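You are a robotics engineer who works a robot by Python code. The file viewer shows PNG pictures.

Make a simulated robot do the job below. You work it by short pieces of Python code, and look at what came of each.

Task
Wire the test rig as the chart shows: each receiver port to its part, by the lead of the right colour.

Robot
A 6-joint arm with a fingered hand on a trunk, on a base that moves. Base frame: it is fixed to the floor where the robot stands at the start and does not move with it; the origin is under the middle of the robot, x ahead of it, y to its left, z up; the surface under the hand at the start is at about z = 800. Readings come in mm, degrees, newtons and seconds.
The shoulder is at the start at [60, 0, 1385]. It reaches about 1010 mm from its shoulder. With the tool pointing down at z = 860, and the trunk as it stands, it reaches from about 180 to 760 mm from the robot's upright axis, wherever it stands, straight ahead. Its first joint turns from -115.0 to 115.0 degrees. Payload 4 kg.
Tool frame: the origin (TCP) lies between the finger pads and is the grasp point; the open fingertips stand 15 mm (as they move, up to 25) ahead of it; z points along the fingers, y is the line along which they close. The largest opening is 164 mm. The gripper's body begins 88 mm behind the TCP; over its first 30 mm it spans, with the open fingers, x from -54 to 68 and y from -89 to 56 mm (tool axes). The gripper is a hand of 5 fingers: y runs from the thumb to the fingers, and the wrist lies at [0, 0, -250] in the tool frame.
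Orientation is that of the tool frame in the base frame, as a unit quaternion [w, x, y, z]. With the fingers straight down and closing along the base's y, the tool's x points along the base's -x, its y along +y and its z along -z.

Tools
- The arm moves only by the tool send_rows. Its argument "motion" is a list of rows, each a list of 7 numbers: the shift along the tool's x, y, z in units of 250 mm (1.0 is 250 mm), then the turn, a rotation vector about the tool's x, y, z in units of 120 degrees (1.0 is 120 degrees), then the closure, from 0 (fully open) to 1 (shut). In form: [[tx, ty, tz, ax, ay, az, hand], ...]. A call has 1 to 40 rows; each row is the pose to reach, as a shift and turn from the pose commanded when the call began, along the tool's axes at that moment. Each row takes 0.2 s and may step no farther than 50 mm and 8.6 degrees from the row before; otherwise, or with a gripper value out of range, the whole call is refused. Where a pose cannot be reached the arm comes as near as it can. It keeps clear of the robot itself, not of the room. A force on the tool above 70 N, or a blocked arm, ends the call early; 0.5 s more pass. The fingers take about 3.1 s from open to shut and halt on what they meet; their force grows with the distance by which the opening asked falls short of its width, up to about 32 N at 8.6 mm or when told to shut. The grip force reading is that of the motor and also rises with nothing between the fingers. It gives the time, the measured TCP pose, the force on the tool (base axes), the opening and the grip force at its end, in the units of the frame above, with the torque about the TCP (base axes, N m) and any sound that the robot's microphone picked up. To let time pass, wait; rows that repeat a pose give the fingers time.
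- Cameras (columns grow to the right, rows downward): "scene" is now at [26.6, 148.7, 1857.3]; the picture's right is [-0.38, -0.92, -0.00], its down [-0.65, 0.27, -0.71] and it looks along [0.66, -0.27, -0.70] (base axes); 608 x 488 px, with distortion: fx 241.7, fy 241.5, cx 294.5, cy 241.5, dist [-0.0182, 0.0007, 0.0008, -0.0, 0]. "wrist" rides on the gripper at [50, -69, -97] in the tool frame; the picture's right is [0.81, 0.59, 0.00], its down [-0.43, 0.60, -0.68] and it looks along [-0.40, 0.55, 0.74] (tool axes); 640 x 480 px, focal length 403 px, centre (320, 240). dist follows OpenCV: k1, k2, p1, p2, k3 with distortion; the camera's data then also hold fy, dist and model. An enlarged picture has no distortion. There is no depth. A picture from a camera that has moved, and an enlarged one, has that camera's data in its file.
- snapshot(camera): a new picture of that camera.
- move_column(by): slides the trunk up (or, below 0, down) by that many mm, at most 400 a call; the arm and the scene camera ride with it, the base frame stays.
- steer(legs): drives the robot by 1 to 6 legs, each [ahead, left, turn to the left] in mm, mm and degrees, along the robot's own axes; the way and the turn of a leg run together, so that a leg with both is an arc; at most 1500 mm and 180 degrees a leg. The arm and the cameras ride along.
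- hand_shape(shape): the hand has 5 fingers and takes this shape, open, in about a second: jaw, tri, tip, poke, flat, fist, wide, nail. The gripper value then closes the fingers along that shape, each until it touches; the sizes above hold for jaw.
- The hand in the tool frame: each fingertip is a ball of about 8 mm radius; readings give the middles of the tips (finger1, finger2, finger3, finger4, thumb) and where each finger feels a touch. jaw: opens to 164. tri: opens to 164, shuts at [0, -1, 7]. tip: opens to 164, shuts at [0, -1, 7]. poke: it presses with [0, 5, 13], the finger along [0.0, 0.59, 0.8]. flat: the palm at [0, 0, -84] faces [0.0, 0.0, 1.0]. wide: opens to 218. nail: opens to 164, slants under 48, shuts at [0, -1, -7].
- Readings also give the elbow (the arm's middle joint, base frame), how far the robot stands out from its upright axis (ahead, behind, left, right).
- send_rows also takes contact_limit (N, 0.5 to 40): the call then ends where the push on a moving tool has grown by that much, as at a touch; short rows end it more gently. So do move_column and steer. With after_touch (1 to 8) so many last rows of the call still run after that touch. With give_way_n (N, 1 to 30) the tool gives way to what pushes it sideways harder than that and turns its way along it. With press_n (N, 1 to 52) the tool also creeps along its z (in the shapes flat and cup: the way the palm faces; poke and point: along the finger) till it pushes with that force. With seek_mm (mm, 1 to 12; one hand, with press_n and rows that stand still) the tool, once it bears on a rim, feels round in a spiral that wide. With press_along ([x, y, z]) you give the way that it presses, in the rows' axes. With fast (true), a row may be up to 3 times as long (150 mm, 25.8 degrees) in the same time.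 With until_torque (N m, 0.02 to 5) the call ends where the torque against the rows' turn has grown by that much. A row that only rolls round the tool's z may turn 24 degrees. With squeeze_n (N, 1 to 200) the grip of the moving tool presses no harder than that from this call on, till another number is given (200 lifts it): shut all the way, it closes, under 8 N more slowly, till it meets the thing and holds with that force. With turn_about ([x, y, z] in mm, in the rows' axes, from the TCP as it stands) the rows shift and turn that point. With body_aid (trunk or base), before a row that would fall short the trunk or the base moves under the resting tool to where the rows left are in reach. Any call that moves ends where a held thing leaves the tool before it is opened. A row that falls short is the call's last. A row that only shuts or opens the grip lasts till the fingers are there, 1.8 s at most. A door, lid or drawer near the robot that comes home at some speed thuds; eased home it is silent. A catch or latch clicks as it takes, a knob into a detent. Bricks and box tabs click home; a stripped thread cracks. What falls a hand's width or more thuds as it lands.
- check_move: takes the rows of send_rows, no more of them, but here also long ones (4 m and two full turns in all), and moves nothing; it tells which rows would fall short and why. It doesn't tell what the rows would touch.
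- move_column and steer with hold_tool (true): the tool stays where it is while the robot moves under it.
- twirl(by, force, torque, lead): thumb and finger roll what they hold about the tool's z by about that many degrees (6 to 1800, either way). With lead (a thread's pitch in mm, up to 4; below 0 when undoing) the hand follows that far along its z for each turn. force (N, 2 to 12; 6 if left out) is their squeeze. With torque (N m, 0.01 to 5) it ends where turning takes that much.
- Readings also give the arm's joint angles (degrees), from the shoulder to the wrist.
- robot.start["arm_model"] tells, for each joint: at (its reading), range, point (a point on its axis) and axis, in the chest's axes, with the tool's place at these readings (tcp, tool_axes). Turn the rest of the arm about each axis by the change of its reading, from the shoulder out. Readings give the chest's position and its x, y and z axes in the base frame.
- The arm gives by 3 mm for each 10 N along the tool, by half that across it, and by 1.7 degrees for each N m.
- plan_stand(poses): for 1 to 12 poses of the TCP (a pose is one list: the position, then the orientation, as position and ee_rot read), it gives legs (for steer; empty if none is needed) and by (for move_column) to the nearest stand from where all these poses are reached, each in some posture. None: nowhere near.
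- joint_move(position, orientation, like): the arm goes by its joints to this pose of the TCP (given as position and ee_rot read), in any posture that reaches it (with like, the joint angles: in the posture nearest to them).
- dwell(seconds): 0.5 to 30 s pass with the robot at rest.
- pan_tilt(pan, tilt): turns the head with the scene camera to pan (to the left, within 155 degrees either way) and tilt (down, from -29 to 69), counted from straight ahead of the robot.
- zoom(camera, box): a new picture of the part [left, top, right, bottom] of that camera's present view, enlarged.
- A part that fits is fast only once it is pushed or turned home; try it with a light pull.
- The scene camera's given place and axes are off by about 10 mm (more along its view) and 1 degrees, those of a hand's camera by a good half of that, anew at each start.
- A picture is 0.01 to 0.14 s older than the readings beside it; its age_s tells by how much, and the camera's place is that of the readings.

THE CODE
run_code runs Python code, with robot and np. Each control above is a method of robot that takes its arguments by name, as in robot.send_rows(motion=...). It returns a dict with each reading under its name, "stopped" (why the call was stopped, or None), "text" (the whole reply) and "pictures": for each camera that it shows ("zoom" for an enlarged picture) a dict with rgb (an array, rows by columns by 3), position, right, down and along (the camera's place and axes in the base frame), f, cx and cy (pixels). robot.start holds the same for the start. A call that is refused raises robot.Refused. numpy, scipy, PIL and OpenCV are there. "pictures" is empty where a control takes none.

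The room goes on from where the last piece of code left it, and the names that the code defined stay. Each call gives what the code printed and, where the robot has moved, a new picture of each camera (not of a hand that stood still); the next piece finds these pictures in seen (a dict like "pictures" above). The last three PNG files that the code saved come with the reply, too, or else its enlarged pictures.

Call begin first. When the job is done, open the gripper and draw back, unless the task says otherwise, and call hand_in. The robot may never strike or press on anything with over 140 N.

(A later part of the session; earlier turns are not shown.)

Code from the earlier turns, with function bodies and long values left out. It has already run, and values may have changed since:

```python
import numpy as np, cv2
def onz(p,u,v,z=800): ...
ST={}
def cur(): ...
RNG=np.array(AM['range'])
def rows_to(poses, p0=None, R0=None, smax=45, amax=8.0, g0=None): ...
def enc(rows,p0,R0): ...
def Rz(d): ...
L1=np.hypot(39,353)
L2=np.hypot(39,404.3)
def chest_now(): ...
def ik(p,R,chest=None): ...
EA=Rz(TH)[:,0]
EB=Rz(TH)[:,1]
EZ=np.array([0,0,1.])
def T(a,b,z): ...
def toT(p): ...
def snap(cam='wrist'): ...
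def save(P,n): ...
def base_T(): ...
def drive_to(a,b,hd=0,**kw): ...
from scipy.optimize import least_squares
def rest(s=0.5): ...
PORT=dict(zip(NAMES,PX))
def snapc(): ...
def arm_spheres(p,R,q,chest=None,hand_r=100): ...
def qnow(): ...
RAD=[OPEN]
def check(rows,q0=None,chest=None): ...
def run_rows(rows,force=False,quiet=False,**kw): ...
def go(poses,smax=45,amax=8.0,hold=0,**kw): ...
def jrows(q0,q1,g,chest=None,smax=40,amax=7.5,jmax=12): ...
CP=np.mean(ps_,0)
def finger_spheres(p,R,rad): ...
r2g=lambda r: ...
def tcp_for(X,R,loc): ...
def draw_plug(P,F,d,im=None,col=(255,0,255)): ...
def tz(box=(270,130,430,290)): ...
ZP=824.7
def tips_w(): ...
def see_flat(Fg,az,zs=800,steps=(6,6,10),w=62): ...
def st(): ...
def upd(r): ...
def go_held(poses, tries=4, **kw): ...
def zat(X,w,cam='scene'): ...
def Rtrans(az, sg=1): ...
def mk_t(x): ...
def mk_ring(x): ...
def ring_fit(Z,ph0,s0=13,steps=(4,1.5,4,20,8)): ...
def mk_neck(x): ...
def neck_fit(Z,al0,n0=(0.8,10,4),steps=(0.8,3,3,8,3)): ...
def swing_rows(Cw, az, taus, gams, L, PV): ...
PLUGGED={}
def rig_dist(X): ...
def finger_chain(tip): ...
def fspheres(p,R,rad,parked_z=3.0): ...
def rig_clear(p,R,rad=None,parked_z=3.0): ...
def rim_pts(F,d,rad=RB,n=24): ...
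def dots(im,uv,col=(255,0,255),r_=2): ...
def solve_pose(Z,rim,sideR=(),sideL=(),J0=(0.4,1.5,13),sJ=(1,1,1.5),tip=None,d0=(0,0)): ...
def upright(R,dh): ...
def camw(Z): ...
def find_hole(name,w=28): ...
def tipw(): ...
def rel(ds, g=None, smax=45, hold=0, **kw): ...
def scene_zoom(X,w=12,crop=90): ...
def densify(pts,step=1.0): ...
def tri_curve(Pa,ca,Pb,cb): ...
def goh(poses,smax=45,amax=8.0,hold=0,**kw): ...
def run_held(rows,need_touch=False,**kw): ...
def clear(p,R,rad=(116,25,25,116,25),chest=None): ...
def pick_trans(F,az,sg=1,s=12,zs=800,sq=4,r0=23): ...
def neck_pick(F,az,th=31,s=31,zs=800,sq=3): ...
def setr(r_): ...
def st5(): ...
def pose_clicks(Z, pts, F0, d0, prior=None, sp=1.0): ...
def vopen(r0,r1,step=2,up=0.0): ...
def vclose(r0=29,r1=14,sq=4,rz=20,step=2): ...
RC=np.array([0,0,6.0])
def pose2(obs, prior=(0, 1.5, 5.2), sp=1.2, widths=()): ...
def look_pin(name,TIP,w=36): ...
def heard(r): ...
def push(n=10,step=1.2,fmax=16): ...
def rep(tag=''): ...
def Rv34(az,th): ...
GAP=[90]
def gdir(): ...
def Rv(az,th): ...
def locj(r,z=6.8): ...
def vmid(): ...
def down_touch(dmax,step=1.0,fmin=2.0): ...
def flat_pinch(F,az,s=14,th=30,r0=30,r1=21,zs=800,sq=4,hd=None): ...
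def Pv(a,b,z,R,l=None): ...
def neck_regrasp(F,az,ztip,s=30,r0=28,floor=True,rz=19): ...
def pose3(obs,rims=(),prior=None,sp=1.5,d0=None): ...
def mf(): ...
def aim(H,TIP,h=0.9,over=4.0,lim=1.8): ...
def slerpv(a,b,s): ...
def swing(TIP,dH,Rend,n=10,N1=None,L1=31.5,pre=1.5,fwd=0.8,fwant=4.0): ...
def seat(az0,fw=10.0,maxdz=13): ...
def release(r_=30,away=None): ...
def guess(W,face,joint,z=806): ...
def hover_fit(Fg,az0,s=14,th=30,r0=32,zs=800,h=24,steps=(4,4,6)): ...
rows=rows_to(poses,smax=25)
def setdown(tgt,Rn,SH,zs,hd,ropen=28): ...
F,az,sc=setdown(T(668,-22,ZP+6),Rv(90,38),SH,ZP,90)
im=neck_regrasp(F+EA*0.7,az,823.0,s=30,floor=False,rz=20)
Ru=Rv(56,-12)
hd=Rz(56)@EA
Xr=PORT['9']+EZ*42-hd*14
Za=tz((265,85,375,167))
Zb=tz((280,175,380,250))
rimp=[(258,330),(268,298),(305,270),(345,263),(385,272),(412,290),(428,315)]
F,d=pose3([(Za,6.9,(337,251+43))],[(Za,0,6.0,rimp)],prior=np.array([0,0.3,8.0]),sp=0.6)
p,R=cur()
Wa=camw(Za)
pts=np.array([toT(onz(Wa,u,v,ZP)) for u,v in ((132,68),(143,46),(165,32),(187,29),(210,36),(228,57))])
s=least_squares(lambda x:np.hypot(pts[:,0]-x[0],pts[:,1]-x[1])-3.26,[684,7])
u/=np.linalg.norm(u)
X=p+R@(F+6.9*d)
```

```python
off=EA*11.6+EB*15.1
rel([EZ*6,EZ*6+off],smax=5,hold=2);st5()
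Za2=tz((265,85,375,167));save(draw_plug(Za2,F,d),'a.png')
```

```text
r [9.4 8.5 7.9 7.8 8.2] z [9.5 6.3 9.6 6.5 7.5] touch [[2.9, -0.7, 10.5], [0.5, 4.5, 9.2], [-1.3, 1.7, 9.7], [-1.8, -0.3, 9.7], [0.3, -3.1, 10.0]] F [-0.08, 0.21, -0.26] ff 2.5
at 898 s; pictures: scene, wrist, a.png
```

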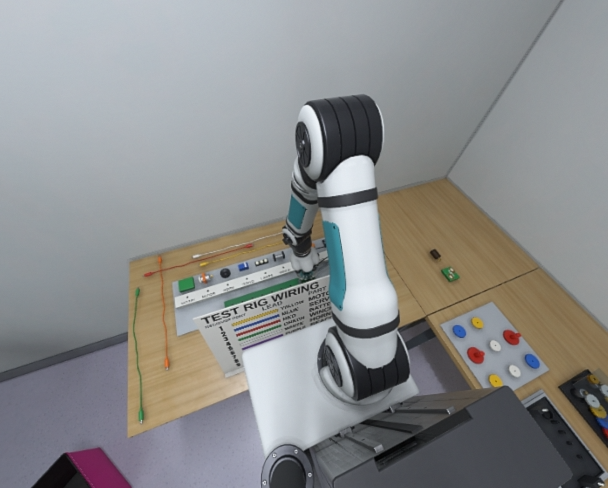

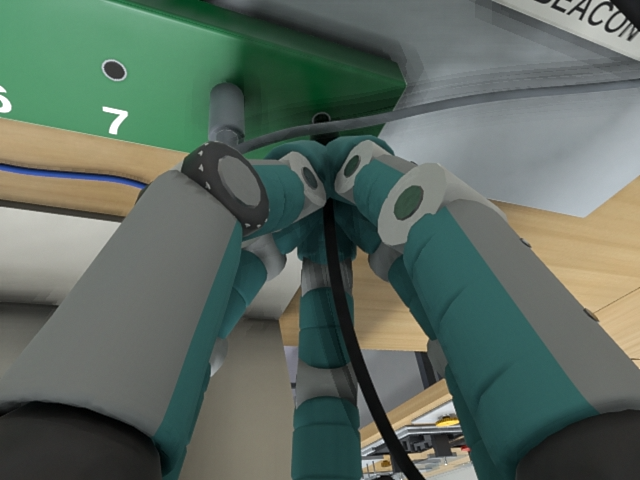

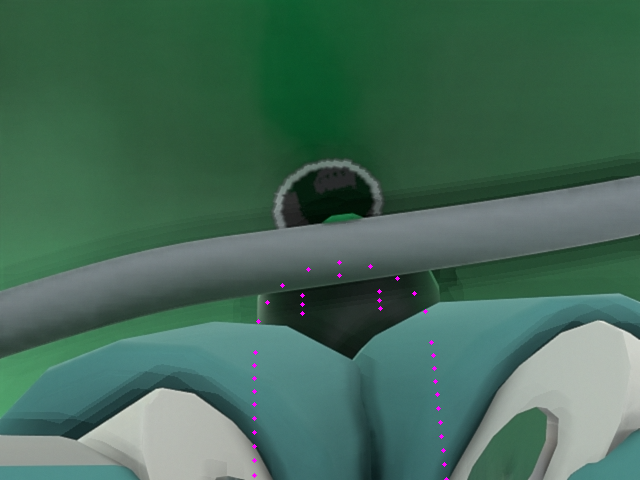

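```python
Wa=camw(Za2);X=onz(Wa,343,251,ZP+3.2);H=onz(Wa,328,207,ZP);sh=(H-X)*[1,1,0];print(toT(sh))
rel([EZ*2+sh*0.5,EZ*2+sh,sh],smax=2,hold=2);save(tz((290,95,350,140)),'a.png')
for i in range(9):
    rel([-EZ*1.0],hold=1);f=mf();print(i,toT(f).round(1),toT(cur()[0]+cur()[1]@RC).round(1))
    if f[2]>2.5: break
save(tz((290,95,350,140)),'b.png');st5()
```

```text
[ 1.04  1.13 -0.  ]
0 [ 0.  -0.3  0.3] [689.9  14.9 873.1]
1 [-0.5  0.8  0.7] [688.4  15.8 870.5]
2 [-0.1 -0.1  1.3] [689.3  14.5 868.7]
3 [0.8 0.2 3.2] [689.2  14.4 869.5]
r [ 9.4  8.5  7.9  7.8 10.2] z [9.5 6.3 9.6 6.5 7.7] touch [[2.6, -0.5, 11.0], None, [-0.6, 1.6, 10.3], [-2.9, -2.4, 11.2], [-0.4, -4.5, 10.7]] F [0.8, -0.1, 3.2] ff 4.4
at 902 s; pictures: scene, wrist, a.png, b.png
```

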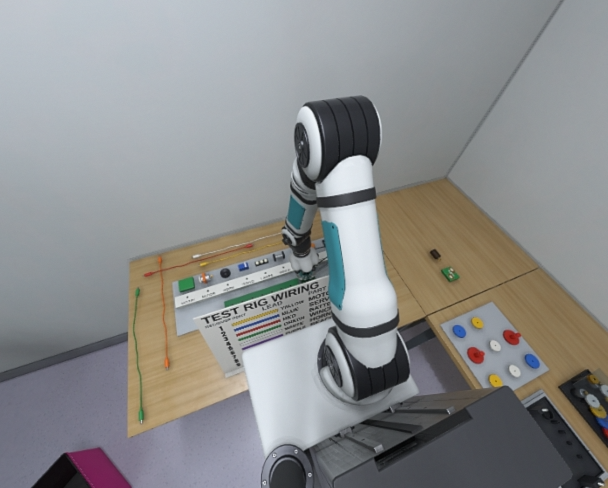

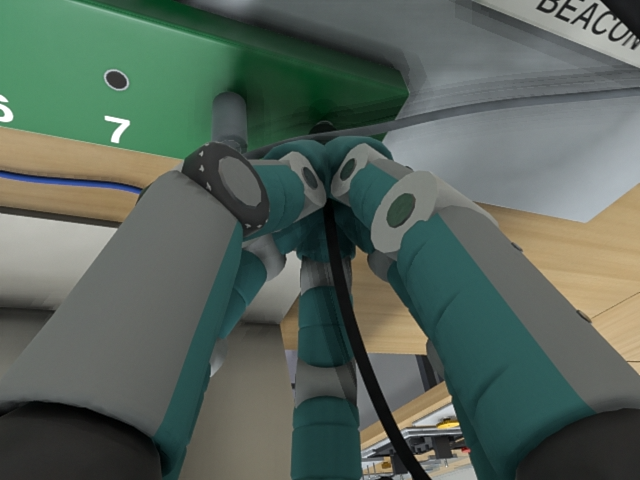

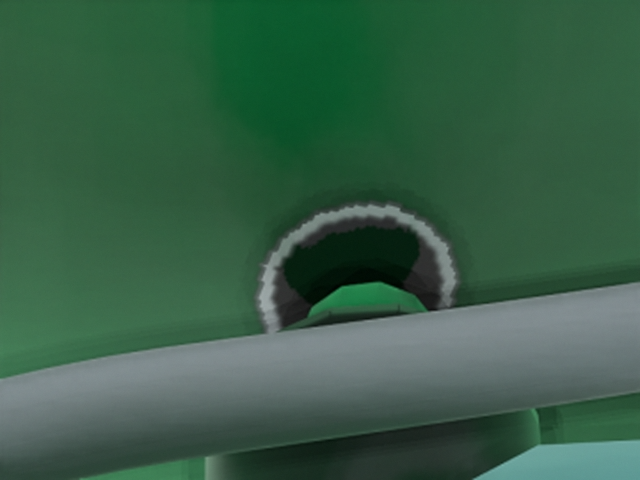

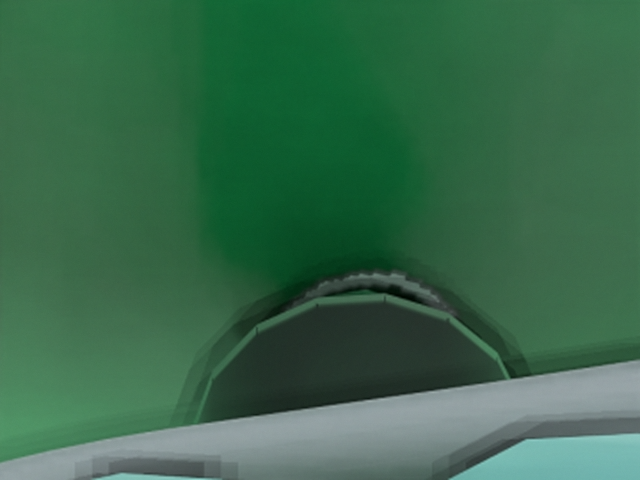

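```python
TIP=np.array([-0.9,-0.1,51.0]);p,R=cur();X=p+R@TIP;Rn=Rv(56,0)
Rm=Rv(56,-6)
r=upd(robot.send_rows(motion=enc(rows_to([(tcp_for(X-EZ*0.5,Rm,TIP),Rm,None),(tcp_for(X-EZ*1.0,Rn,TIP),Rn,None)],amax=2)+[(tcp_for(X-EZ*1.0,Rn,TIP),Rn,1.0)],p,R)));rep()
save(tz((290,110,370,170)),'a.png')
ok=seat(236,fw=10,maxdz=22);st5();save(tz((270,110,390,260)),'b.png')
```

```text
[685.4   6.6 869.6] [-0.1  0.1  2.1] []
(0, 0) 7.3 [-0.4  0.5  7.5] True
seated [ 1.  -0.3  9.5] [683.78   6.57 863.1 ]
r [8.  8.3 9.1 8.2 9. ] z [ 9.9  6.6 10.5  6.6  7.5] touch [[2.8, -1.6, 11.1], [4.9, 0.5, 9.4], [-1.8, 2.3, 11.1], [-3.1, -1.5, 10.1], [-0.2, -3.4, 10.7]] F [0.8, -0.6, 9.5] ff 3.9
at 908 s; pictures: scene, wrist, a.png, b.png
```

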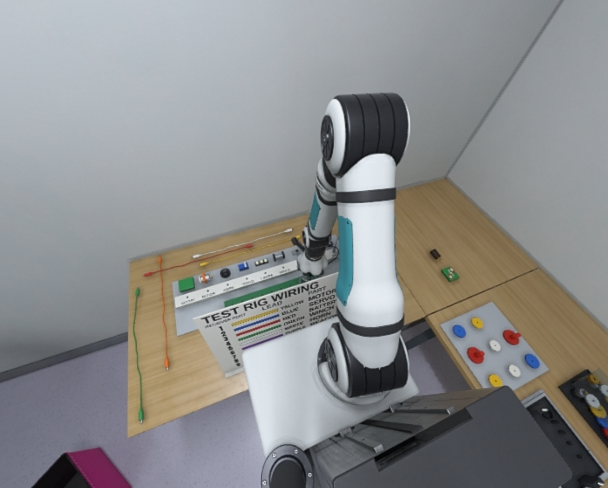

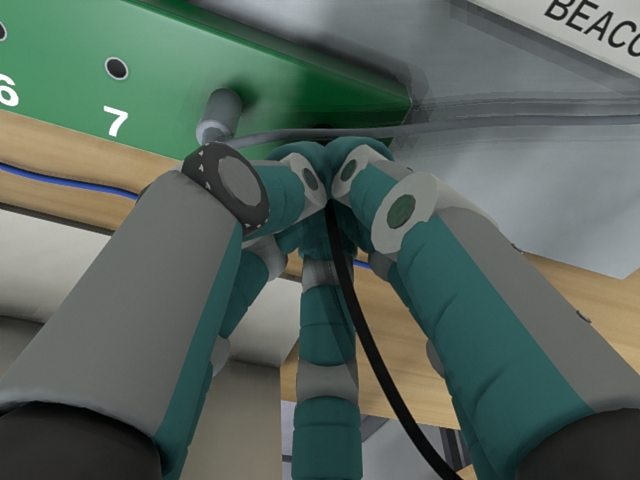

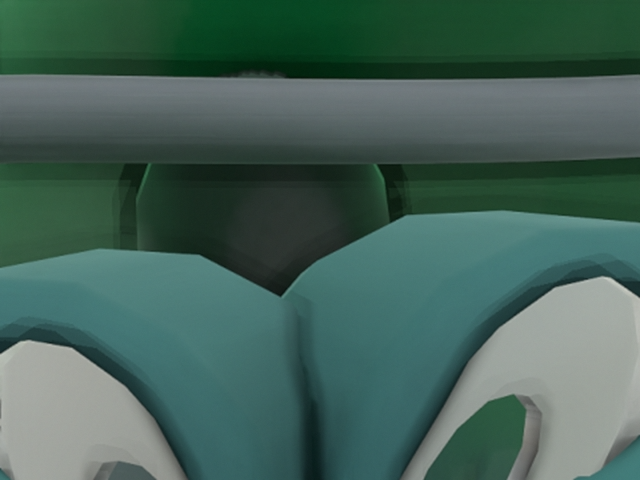

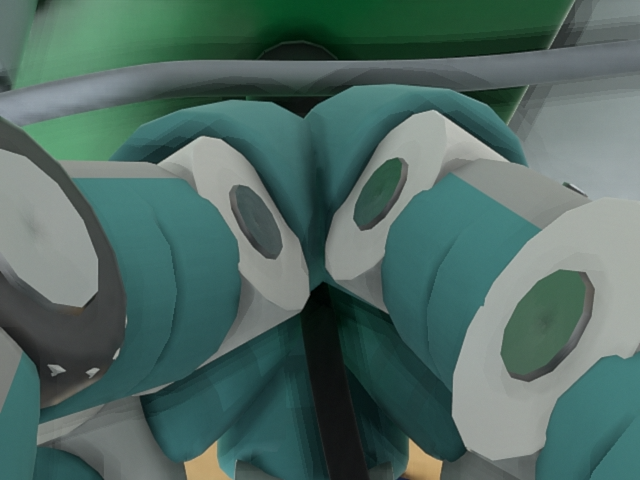

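```python
PLUGGED['9']='black'
rel([EZ*2.5],hold=1);release(26)
setr(70);go([(T(740,-60,1020),Rv(90,22),r2g(70))],hold=2);rest()
save(zat(T(740,-60,820),70),'b.png')
```

```text
r [26.3 25.8 26.1 25.4 25.8] z [7.1 5.8 6.1 6.8 5.7] touch None F [0.29, 0.22, 0.45] ff 0.1
r [26.3 25.8 26.1 25.4 25.8] z [7.1 5.8 6.1 6.8 5.7] touch None F [-0.35, -0.2, 0.01] ff 0.0
at 917 s; pictures: scene, wrist, b.png
```

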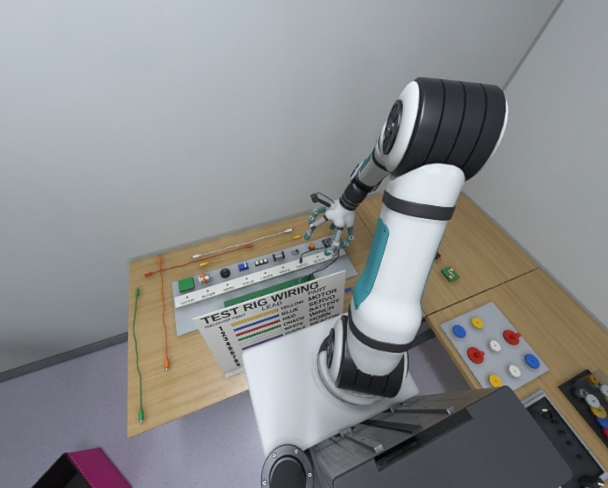

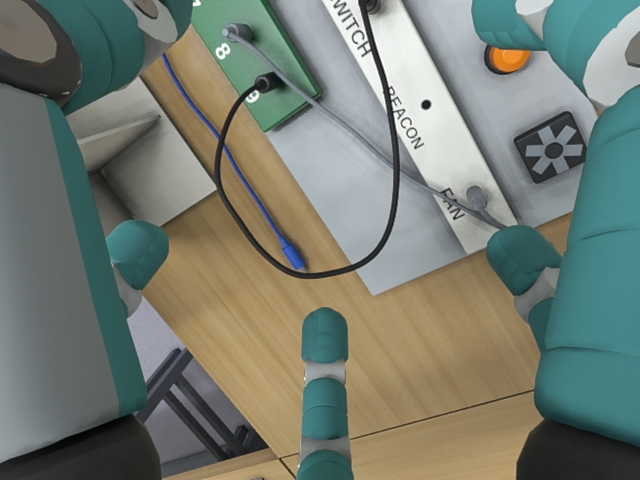

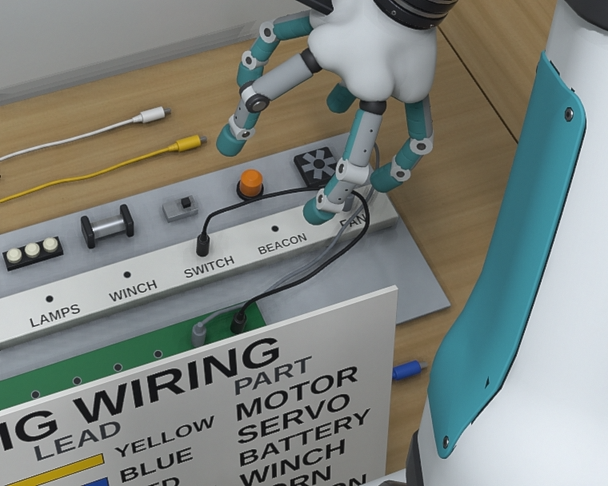

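```python
setr(30);go([(T(700,-130,1080),Rv(90,5),r2g(30))],hold=1)
print(ST['joint angles'],ST['stands out'],base_T())
r=drive_to(60,72)
r=upd(robot.pan_tilt(pan=55,tilt=62));S=snap('scene');save(S,'a.png')
print(robot.start['arm_model'].keys() if hasattr(robot.start['arm_model'],'keys') else robot.start['arm_model']);print(RNG)
```

```text
[32.4, 10.0, 0.0, 123.4, 5.8, 49.6, 54.1] [491.0, 347.0, 316.0, 311.0] (array([283.53,  71.74]), 0.3000000000000007)
base (array([55.78, 73.81]), 0.10000000000000142) None
dict_keys(['at', 'range', 'point', 'axis', 'slides', 'tcp', 'tool_axes'])
[[-112.  112.]
 [ -18.  155.]
 [   0.    0.]
 [   2.  147.]
 [-164.  164.]
 [ -81.   81.]
 [-172.  172.]]
at 923 s; pictures: scene, wrist, a.png
```

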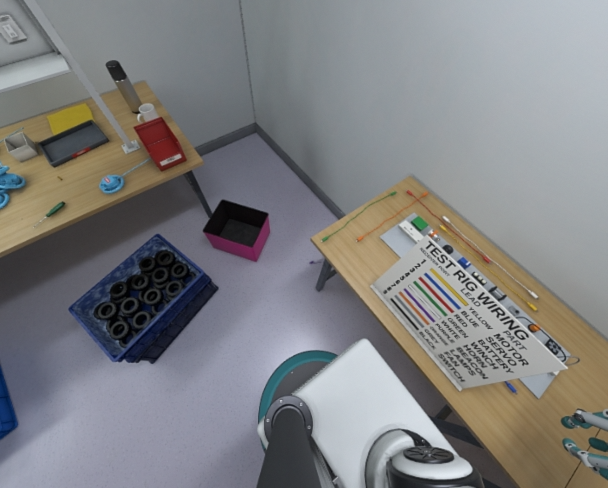

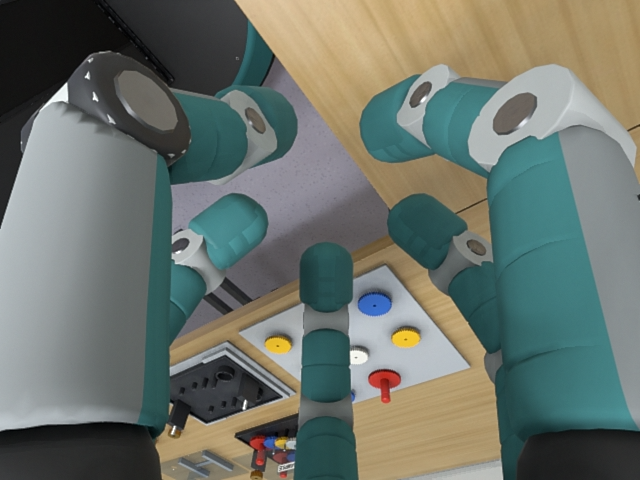

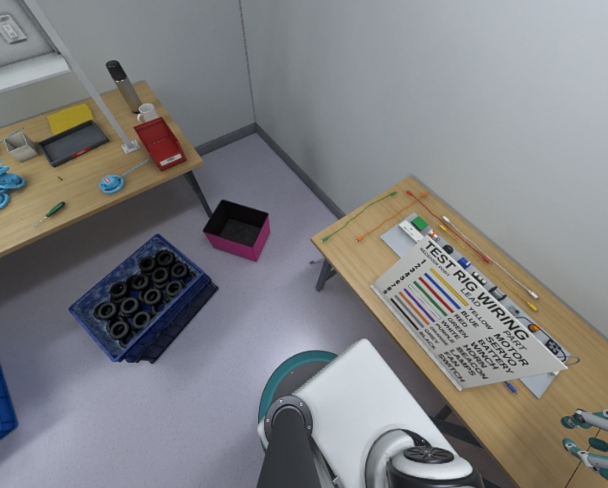

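```python
for n,uv in dict(bin1=(257,261),bin2=(213,247),bin3=(269,233),crate1=(218,288),crate2=(155,362),plug=(312,262),leg=(318,291)).items(): print(n,toT(onz(S,*uv,0)).round(0))
print('table corner',toT(onz(S,311,238,800)))
print(robot.start['arm_model']['slides'],L1,L2)
from scipy.spatial.transform import Rotation as Rot
def R2q(R):
    q=Rot.from_matrix(R).as_quat();return [float(q[3]),*map(float,q[:3])]
for hd in (0,90,180,270):
    r=robot.plan_stand(poses=[[*map(float,T(599,826,15)),*R2q(Rv(hd,25))]]);print(hd,r['text'][:300])
save(zat(T(650,780,0),30),'b.png')
```

```text
bin1 [ 228. 1079.    0.]
bin2 [   7. 1380.    0.]
bin3 [ 433. 1235.    0.]
crate1 [-111. 1059.    0.]
crate2 [-656.  854.    0.]
plug [564. 833.   0.]
leg [464. 629.   0.]
table corner [377.72 677.69 800.  ]
[False, False, False, False, False, False, False] 355.14785653302204 406.1766733824088
0 legs: [[150.0, 300.0, 0.0]]
by: -700.0
90 legs: [[150.0, 225.0, 0.0]]
by: -700.0
180 legs: [[75.0, 600.0, 0.0]]
by: -700.0
270 legs: [[75.0, 525.0, 0.0]]
by: -700.0
at 923 s; pictures: scene, wrist, b.png
```

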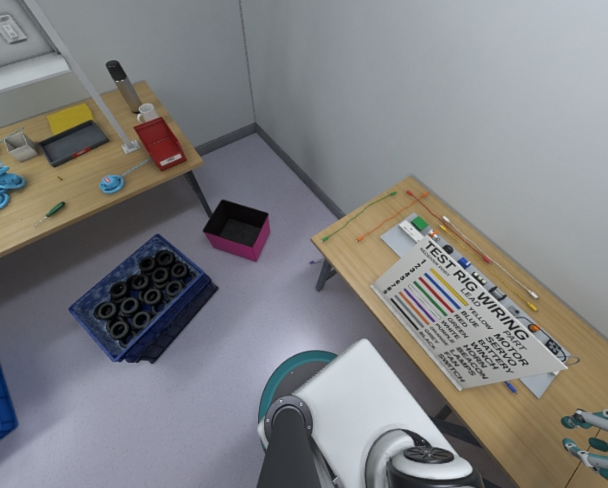

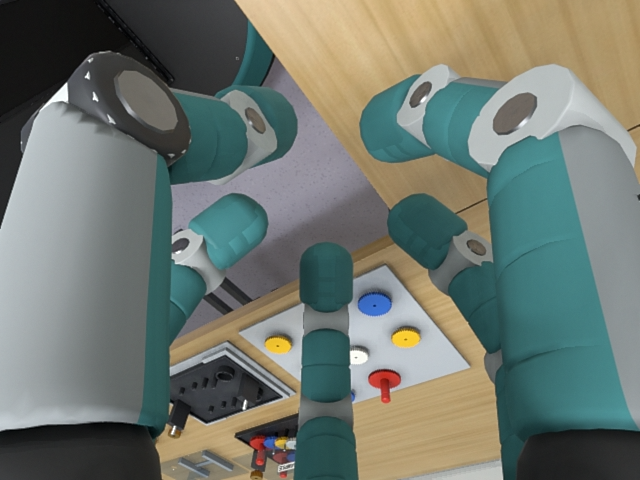

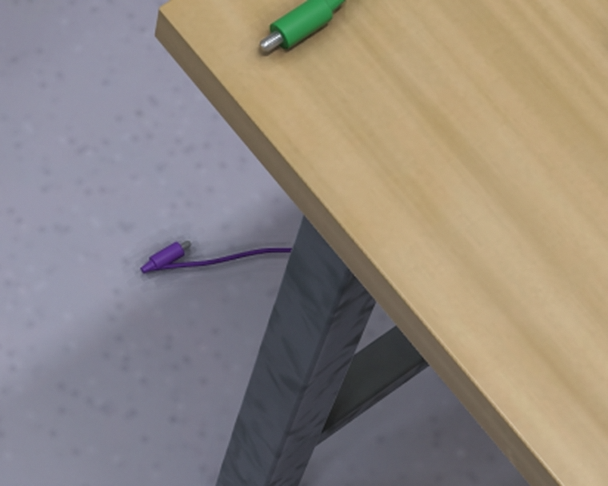

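```python
r=upd(robot.move_column(by=220));print(r['stopped'],toT(cur()[0]))
r=drive_to(70,420);print(toT(cur()[0]))
r=upd(robot.pan_tilt(pan=60,tilt=69))
```

```text
None [ 473.21 -129.48 1298.9 ]
base (array([ 77.29, 421.78]), -0.10000000000000142) None
[ 488.63  212.48 1299.6 ]
at 929 s; pictures: scene, wrist
```

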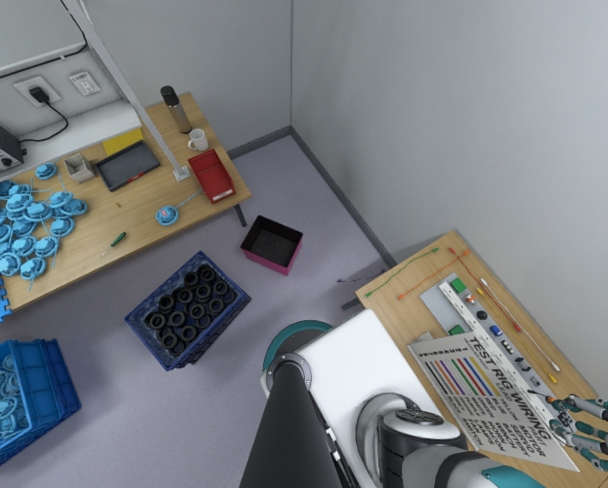

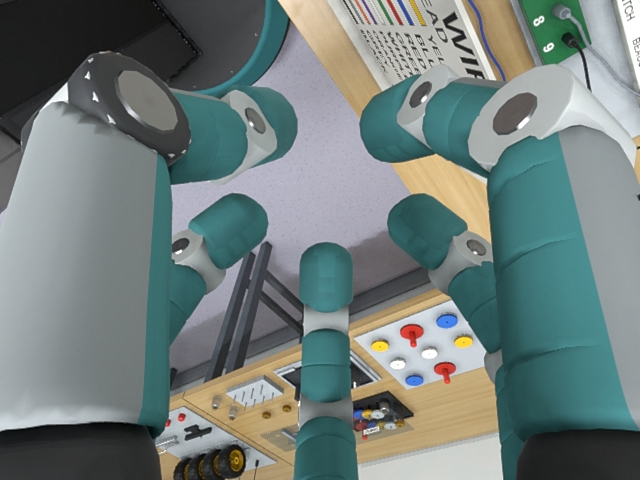

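```python
S=snap('scene')
for n,uv,z in [('bin',(287,275),0),('bintop',(286,268),200),('crate',(251,298),200),('crate_b',(192,364),0),('plug',(338,281),6),('leg',(342,308),0),('ring',(296,321),150),('tablec',(356,292),800)]: print(n,toT(onz(S,*uv,z)).round(0))
r=drive_to(85,690)
Rf=Rv(10,20);GAP[0]=90
poses=[(T(520,700,1290),Rv(50,12),None),(T(500,930,1250),Rf,None)]
rows=rows_to(poses);print(check(rows));run_rows(rows);print(ST['joint angles'])
r=upd(robot.pan_tilt(pan=35,tilt=69))
```

```text
bin [ 220. 1076.    0.]
bintop [ 221. 1081.  200.]
crate [ -93. 1016.  200.]
crate_b [-678.  855.    0.]
plug [544. 831.   6.]
leg [456. 643.   0.]
ring [101. 731. 150.]
tablec [377. 675. 800.]
base (array([ 79.61, 685.39]), 0.10000000000000142) None
{'ok': False, 'margin': np.float64(-67.1), 'step': np.float64(27.6), 'clear': np.float64(222.9), 'q': array([-40.4 ,  10.21,   0.  , 135.9 , -31.86,  19.14, 239.05])}
Traceback (most recent call last):
  File "code178", line 6, in <module>
    rows=rows_to(poses);print(check(rows));run_rows(rows);print(ST['joint angles'])
                                           ~~~~~~~~^^^^^^
  File "code21", line 25, in run_rows
    if not c['ok'] and not force: raise Halt(str(c))
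                                  ^^^^^^^^^^^^^^^^^^
Halt: {'ok': False, 'margin': np.float64(-67.1), 'step': np.float64(27.6), 'clear': np.float64(222.9), 'q': array([-40.4 ,  10.21,   0.  , 135.9 , -31.86,  19.14, 239.05])}
at 931 s; pictures: scene, wrist
```

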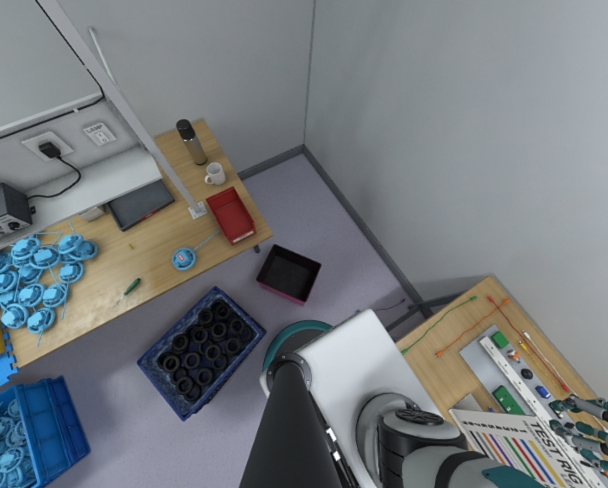

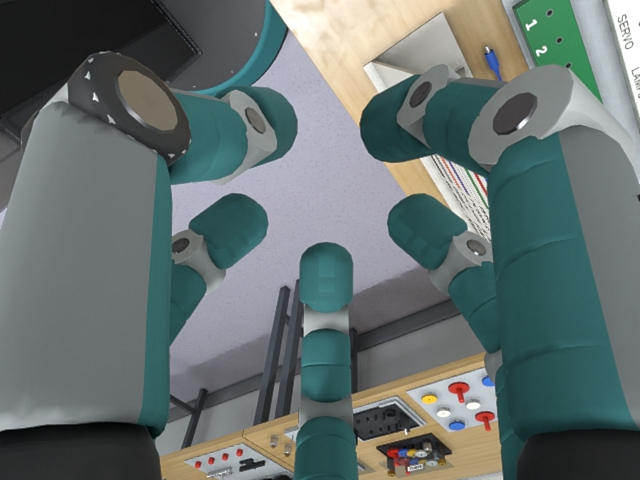

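```python
OB=[(400,1030,-1500,688,750,835),(455,1010,590,695,0,760),(0,470,1065,1460,0,260),(1030,1100,-2000,3000,0,3000)]
def obs_clear(p,R,chest=None,rad=None):
    qs=ik(p,R,chest)
    if not qs: return None
    S=arm_spheres(p,R,qs[0],chest)+finger_spheres(p,R,rad or RAD[0]);Q=np.array([toT(s[0]) for s in S]);r_=np.array([s[1] for s in S]);out=[]
    for a0,a1,b0,b1,z0,z1 in OB:
        q=np.maximum(np.array([a0,b0,z0])-Q,Q-np.array([a1,b1,z1]));out.append((np.linalg.norm(np.maximum(q,0),axis=1)-r_).min())
    return np.round(out),qs[0].round(0)
GAP[0]=162;Rf=Rv(45,18)
poses=[(T(520,700,1290),Rv(30,10),None),(T(500,960,1230),Rf,None)]
rows=rows_to(poses);print(check(rows))
c,C=chest_now();print(c)
for dz in (0,-200,-400,-600,-750):
    c2=c+[0,0,dz];print(dz,obs_clear(T(500,960,1230+dz),Rf,(c2,C)))
c2=c+[0,0,-750]
for X,Rr in ((T(540,900,250),Rv(30,22)),(T(570,830,80),Rv(10,28)),(T(570,830,15),Rv(10,30))): print(obs_clear(X,Rr,(c2,C)))
```

```text
{'ok': True, 'margin': np.float64(7.6), 'step': np.float64(7.3), 'clear': np.float64(224.3), 'q': array([-36.35,  14.84,   0.  , 133.06,  10.68,  14.54,  89.21])}
[ 316.6  611.2 1457.9]
0 (array([443., 506., 954., 480.]), array([-36.,  15.,   0., 133.,  11.,  15.,  89.]))
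-200 (array([287., 336., 755., 480.]), array([-36.,  15.,   0., 133.,  11.,  15.,  89.]))
-400 (array([202., 214., 558., 480.]), array([-36.,  15.,   0., 133.,  11.,  15.,  89.]))
-600 (array([162., 175., 364., 480.]), array([-36.,  15.,   0., 133.,  11.,  15.,  89.]))
-750 (array([111., 137., 222., 480.]), array([-36.,  15.,   0., 133.,  11.,  15.,  89.]))
(array([ 43.,  89., 122., 447.]), array([-28.,  54.,   0., 124., 178.,  20., -72.]))
(array([ 29.,  33., 182., 415.]), array([ -22.,   84.,    0.,  104., -170.,   36.,  -69.]))
(array([ 54.,  34., 181., 416.]), array([ -22.,   95.,    0.,   93., -170.,   38.,  -69.]))
at 931 s; pictures: none, as the robot has not moved
```

```python
S=snap('scene');print([toT(onz(S,371,309,z)).round(0) for z in (1450,1350,1250)],[toT(onz(S,443,418,z)).round(0) for z in (1450,1350,1250)])
run_rows(rows);r=upd(robot.pan_tilt(pan=25,tilt=62))
r=upd(robot.move_column(by=-400));print(r['stopped'],ST['chest position'],toT(cur()[0]),ST['stands out'])
```

```text
[array([ 195.,  891., 1450.]), array([ 227.,  884., 1350.]), array([ 258.,  877., 1250.])] [array([ 193.,  700., 1450.]), array([ 224.,  650., 1350.]), array([ 255.,  600., 1250.])]
None [318.8, 614.2, 1057.5] [498.39 960.78 831.2 ] [474.0, 338.0, 364.0, 310.0]
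at 942 s; pictures: scene, wrist
```

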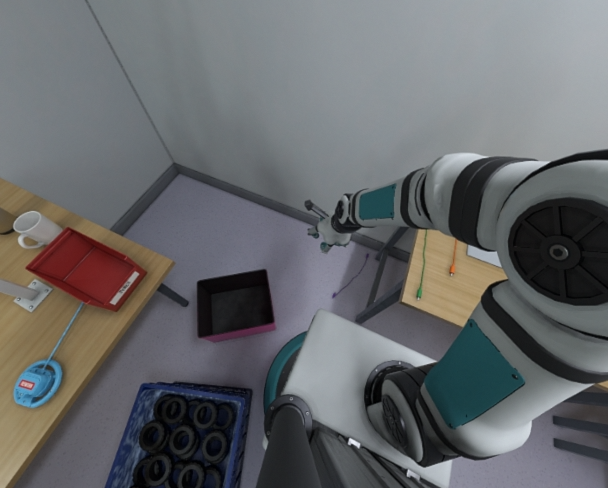

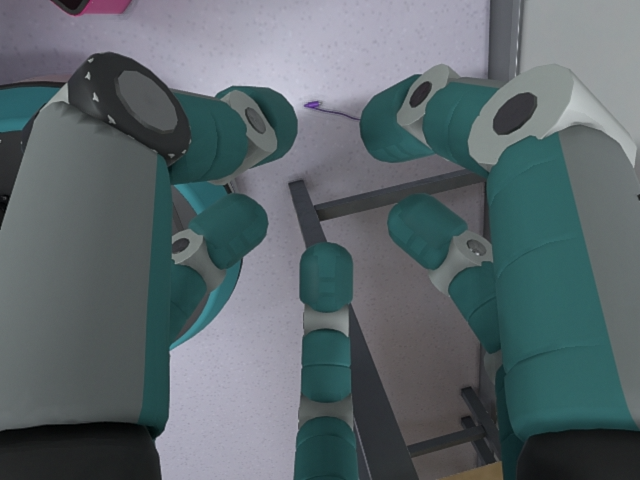

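```python
r=upd(robot.move_column(by=-400));print(r['stopped'],ST['chest position'],toT(cur()[0]),ST['joint angles'])
W=snapc();Z1=zat(T(590,826,6),40,'wrist');save(Z1,'a.png')
```

```text
None [317.4, 614.2, 660.9] [498.2  959.86 430.8 ] [-36.4, 14.4, 0.0, 133.6, 11.5, 14.6, 88.5]
at 947 s; pictures: scene, wrist, a.png
```

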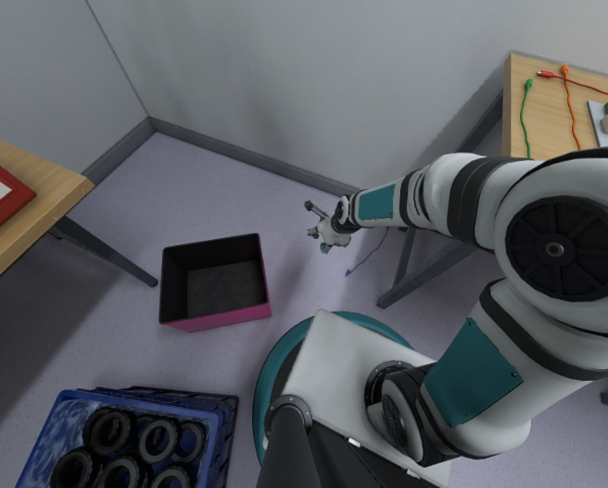

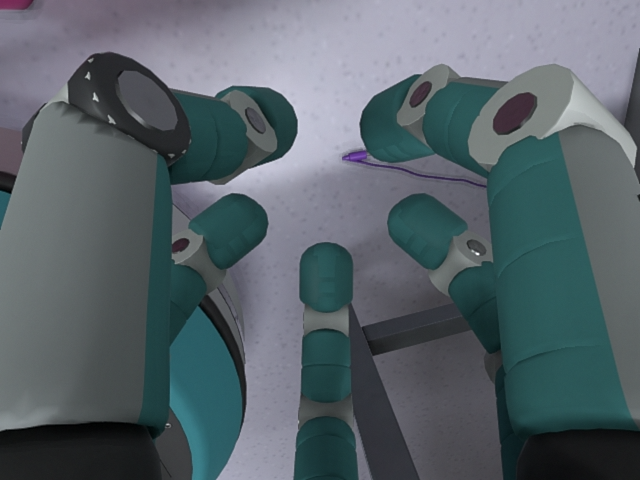

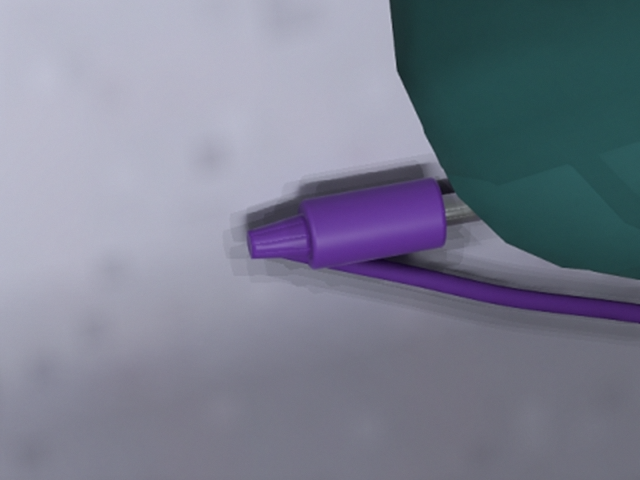

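```python
Fg,az0=guess(Z1,(443,212),(252,243),6);print(toT(Fg),az0)
r=upd(robot.move_column(by=-70));print(r['stopped'],ST['chest position'])
X=Fg-Rz(az0)@EA*14
tg=tcp_for(X+EZ*70,Rv(az0,30),locj(32))
def ik0(p,R):
    qs=ik(p,R);return min(qs,key=lambda q:abs(q[4]))
qa=ik0(T(540,940,130),Rv(35,30));qb=ik0(tg,Rv(az0,30));print(qnow(),qa,qb)
rows=jrows(qnow(),qa,r2g(32))+jrows(qa,qb,r2g(32))
setr(32);print(np.min([obs_clear(p,R)[0] for p,R,g in rows],0),min(p[2] for p,R,g in rows),check(rows))
```

```text
[612.87 825.37   6.  ] -3.8003423519685144
None [317.9, 613.2, 586.6]
[-36.3  14.    0.  133.5  11.2  15.   88.7] [-31.93  56.03   0.   124.83  -3.29 -30.95 108.01] [-23.04  62.57   0.   115.92  27.69 -28.68 106.79]
[ 45.  39.  64. 366.] 95.06442694665935 {'ok': True, 'margin': np.float64(14.8), 'step': np.float64(6.6), 'clear': np.float64(346.4), 'q': array([-23.08,  62.54,   0.  , 115.93,  27.8 , -28.73, 106.69])}
at 948 s; pictures: scene, wrist
```

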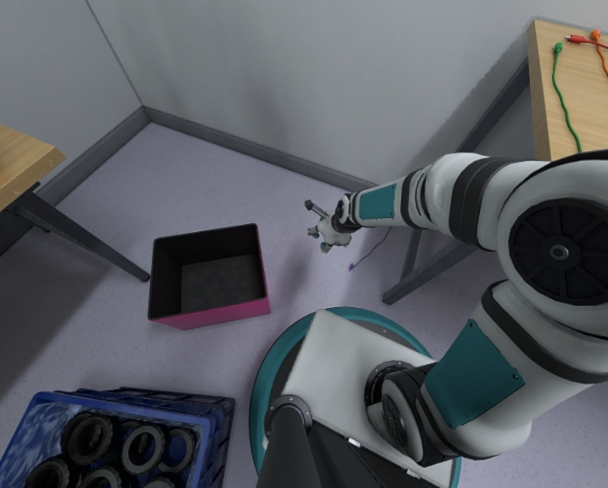

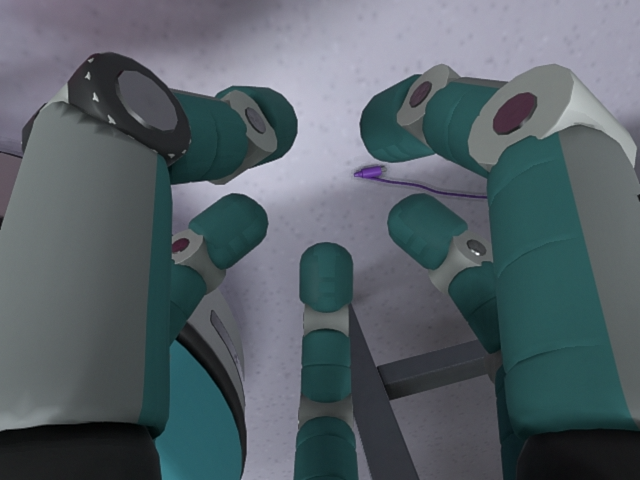

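```python
run_rows(jrows(qnow(),qa,r2g(32),smax=25));print(ST['joint angles'],toT(ST['elbow']) if 'elbow' in ST else [k for k in ST])
r=upd(robot.pan_tilt(pan=0,tilt=50))
```

```text
[-31.7, 56.0, 0.0, 124.7, -3.2, -30.7, 107.5] [408.08 849.4  754.2 ]
at 952 s; pictures: scene, wrist
```

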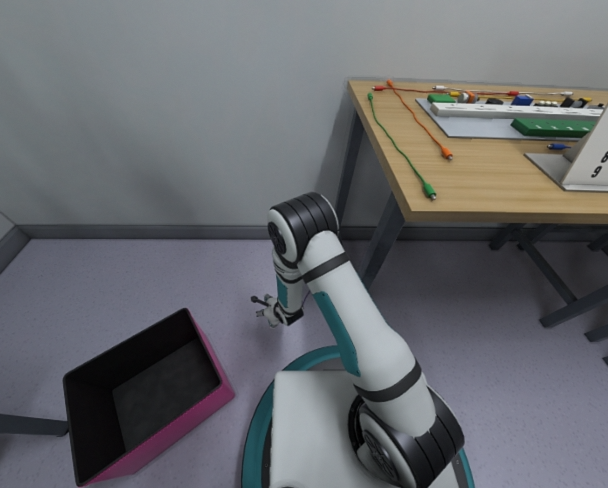

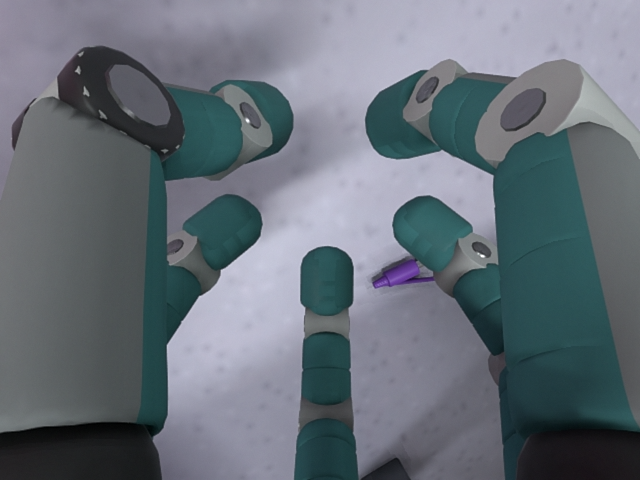

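```python
run_rows(jrows(qnow(),qb,r2g(32),smax=25));rest()
F,az,sc,im=see_flat(Fg,az0,zs=0,steps=(12,12,10),w=80);print(toT(F),az,sc);save(im,'b.png')
F,az,sc=hover_fit(F,az,zs=0);print(ST['joint angles'],toT(ST['elbow']))
```

```text
[609.9  825.33   6.  ] -2.4589446641005432 0.38281214497938276
fit [609.52 823.5    6.  ] -3.3 0.47
[-24.2, 69.6, 0.0, 109.9, 27.1, -29.6, 107.5] [457.69 825.78 673.1 ]
at 957 s; pictures: scene, wrist, b.png, a.png
```

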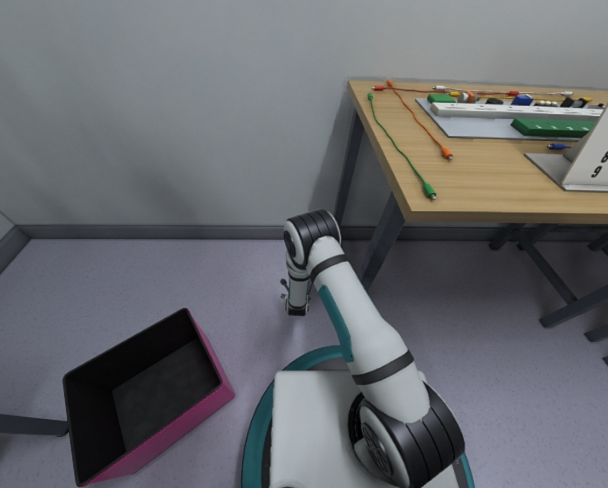

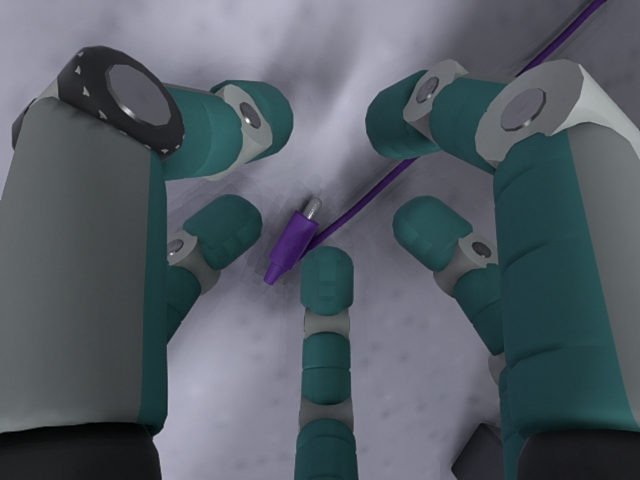

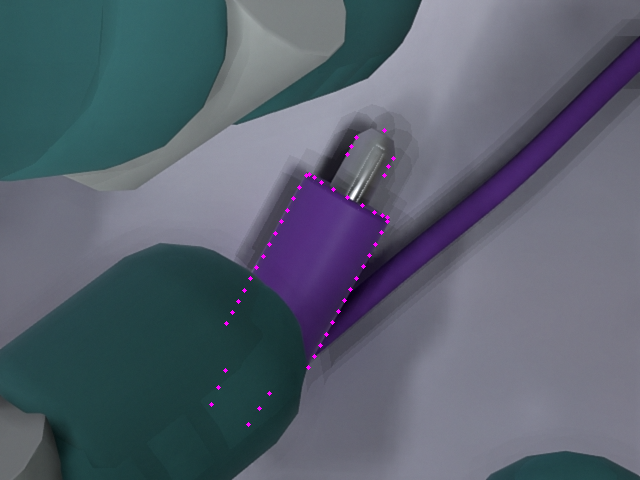

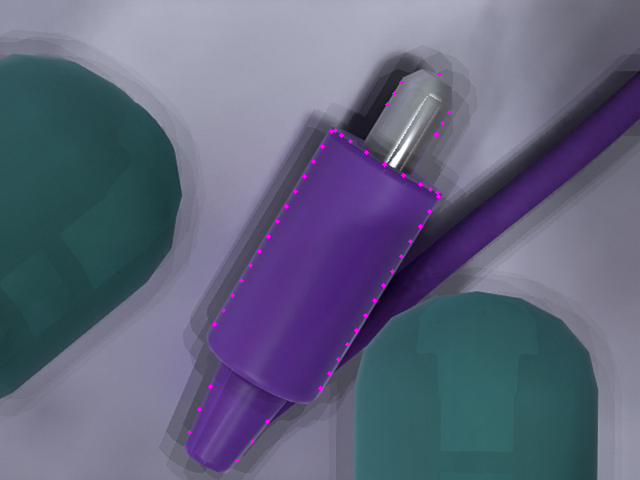

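```python
Rp=flat_pinch(F,az,s=15,th=30,r0=33,zs=0);print(vmid())
p,R=cur();goh([(p+[0,0,40],R,None)],smax=10,hold=2);st5()
Zp=tz((200,130,420,295));save(Zp,'b.png')
```

```text
rig [594.44 602.28 632.41 645.06 623.21]
err [-0.03  1.11]
down 3.0 [595.62 824.17   8.04]
r [33.6 33.1 33.4 32.6 33.3] z [7.2 7.8 6.6 7.2 6.9] touch [None, None, [-22.3, 22.5, 16.1], None, None] F [-0.6, -0.6, 1.4] ff 0.2
None
r [13.1 11.4 15.4 16.2 12.2] z [4.1 4.  6.4 6.1 5.1] touch [None, None, [-7.4, 9.5, 6.7], [-11.9, -3.1, 5.5], None] F [-0.3, 0.6, -0.8] ff 3.4
[601.2  825.27  12.65]
r [13.1 10.6 15.4 16.2 12.2] z [4.1 3.8 6.4 6.1 5.1] touch [None, None, [-6.6, 9.2, 7.4], [-12.6, -2.3, 6.8], None] F [0.03, -0.71, 0.19] ff 3.9
at 969 s; pictures: scene, wrist, b.png
```

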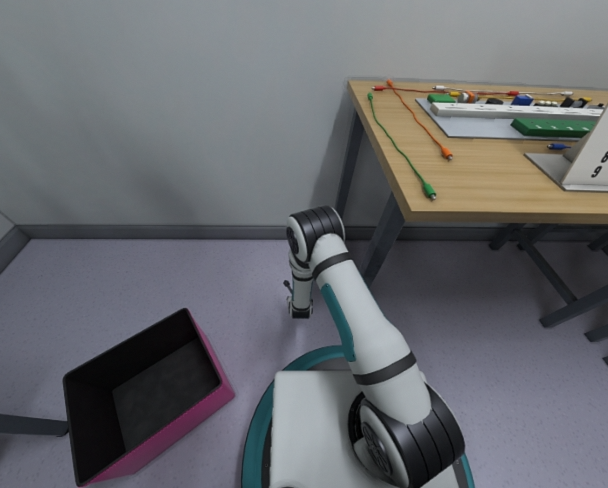

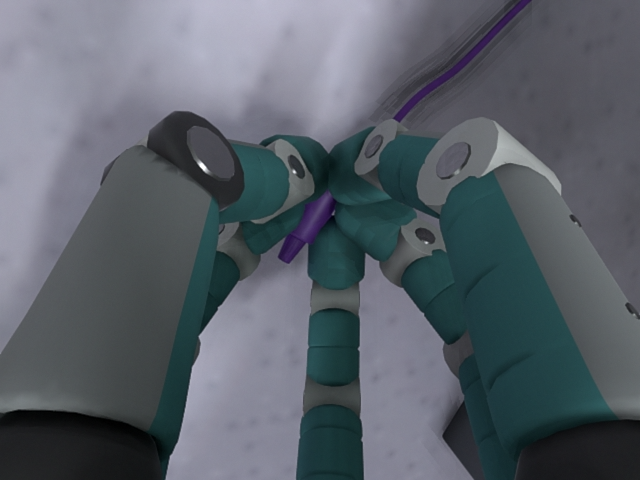

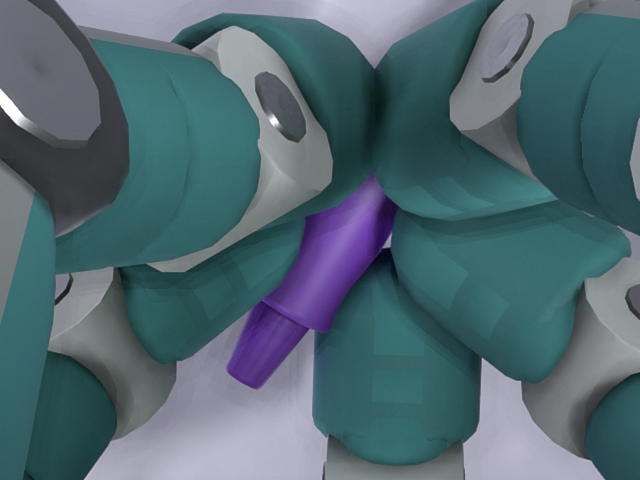

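```python
setr(15)
qh=np.array([-36.3,14.,0.,133.5,11.2,15.,88.7])
rows=jrows(qnow(),qa,1.0,smax=35)+jrows(qa,qh,1.0,smax=35);print(np.min([obs_clear(p,R)[0] for p,R,g in rows],0))
run_held(rows,need_touch=True);st5()
for dz in (400,400,150):
    r=upd(robot.move_column(by=dz));print(r['stopped'],ST['chest position'][2],toT(cur()[0]))
r=upd(robot.pan_tilt(pan=0,tilt=55));st5()
```

```text
[ 60.  48.  64. 397.]
r [13.1 10.6 15.4 16.2 12.2] z [4.1 3.8 6.4 6.1 5.1] touch [None, None, [-6.2, 10.9, 6.4], [-12.1, -2.9, 6.3], None] F [-1.4, -0.9, -0.8] ff 4.4
None 988.6 [503.54 960.15 759.1 ]
None 1385.4 [ 502.44  962.51 1158.9 ]
None 1459.4 [ 502.81  961.8  1233.8 ]
r [13.1 10.6 15.4 16.2 12.2] z [4.1 3.8 6.4 6.1 5.1] touch [None, None, [-7.0, 9.8, 7.1], [-12.2, -3.4, 6.9], None] F [0.0, -0.3, 0.3] ff 4.0
at 988 s; pictures: scene, wrist
```

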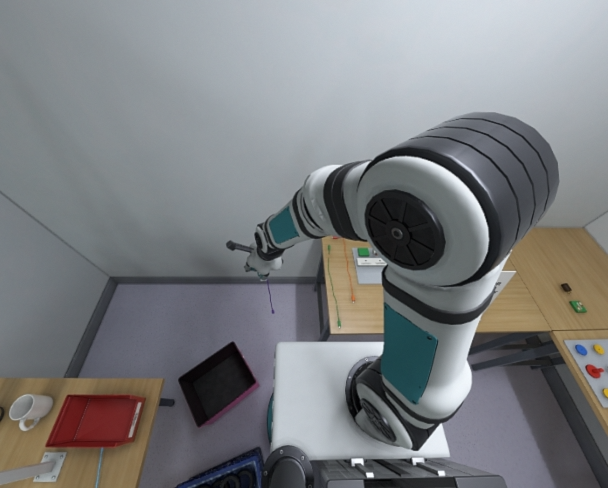

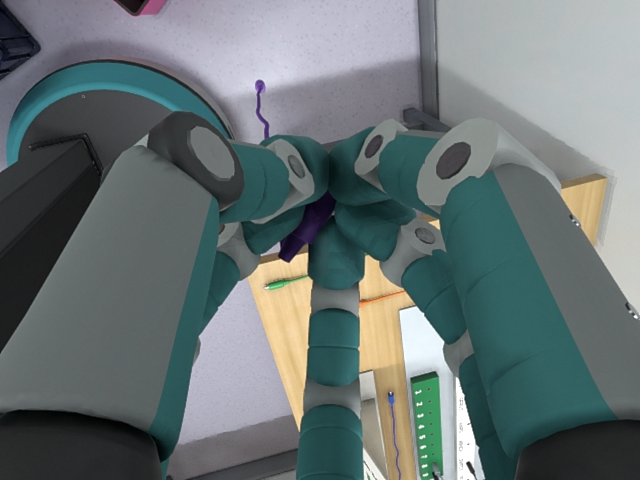

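```python
Ro=Rv(20,28)
rows=rows_to([(T(640,900,1370),Ro,None),(T(720,720,1390),Rv(10,30),None)],smax=30);print(check(rows));run_held(rows,need_touch=True)
r=drive_to(80,80);r=drive_to(280,72);st5();print(toT(cur()[0]))
r=upd(robot.pan_tilt(pan=-20,tilt=55))
```

```text
{'ok': True, 'margin': np.float64(15.3), 'step': np.float64(4.2), 'clear': np.float64(279.4), 'q': array([ -1.55,   9.7 ,   0.  , 114.4 ,   9.91,  26.47,  91.65])}
base (array([83.7, 85.1]), -0.3999999999999986) None
base (array([275.68,  69.33]), -0.1999999999999993) None
r [13.1 10.6 15.4 16.2 12.2] z [4.1 3.8 6.4 6.1 5.1] touch [None, None, [-6.7, 10.2, 6.5], [-11.5, -2.8, 7.1], None] F [0.1, 0.1, -0.3] ff 3.6
[ 912.54  104.92 1390.5 ]
at 1006 s; pictures: scene, wrist
```

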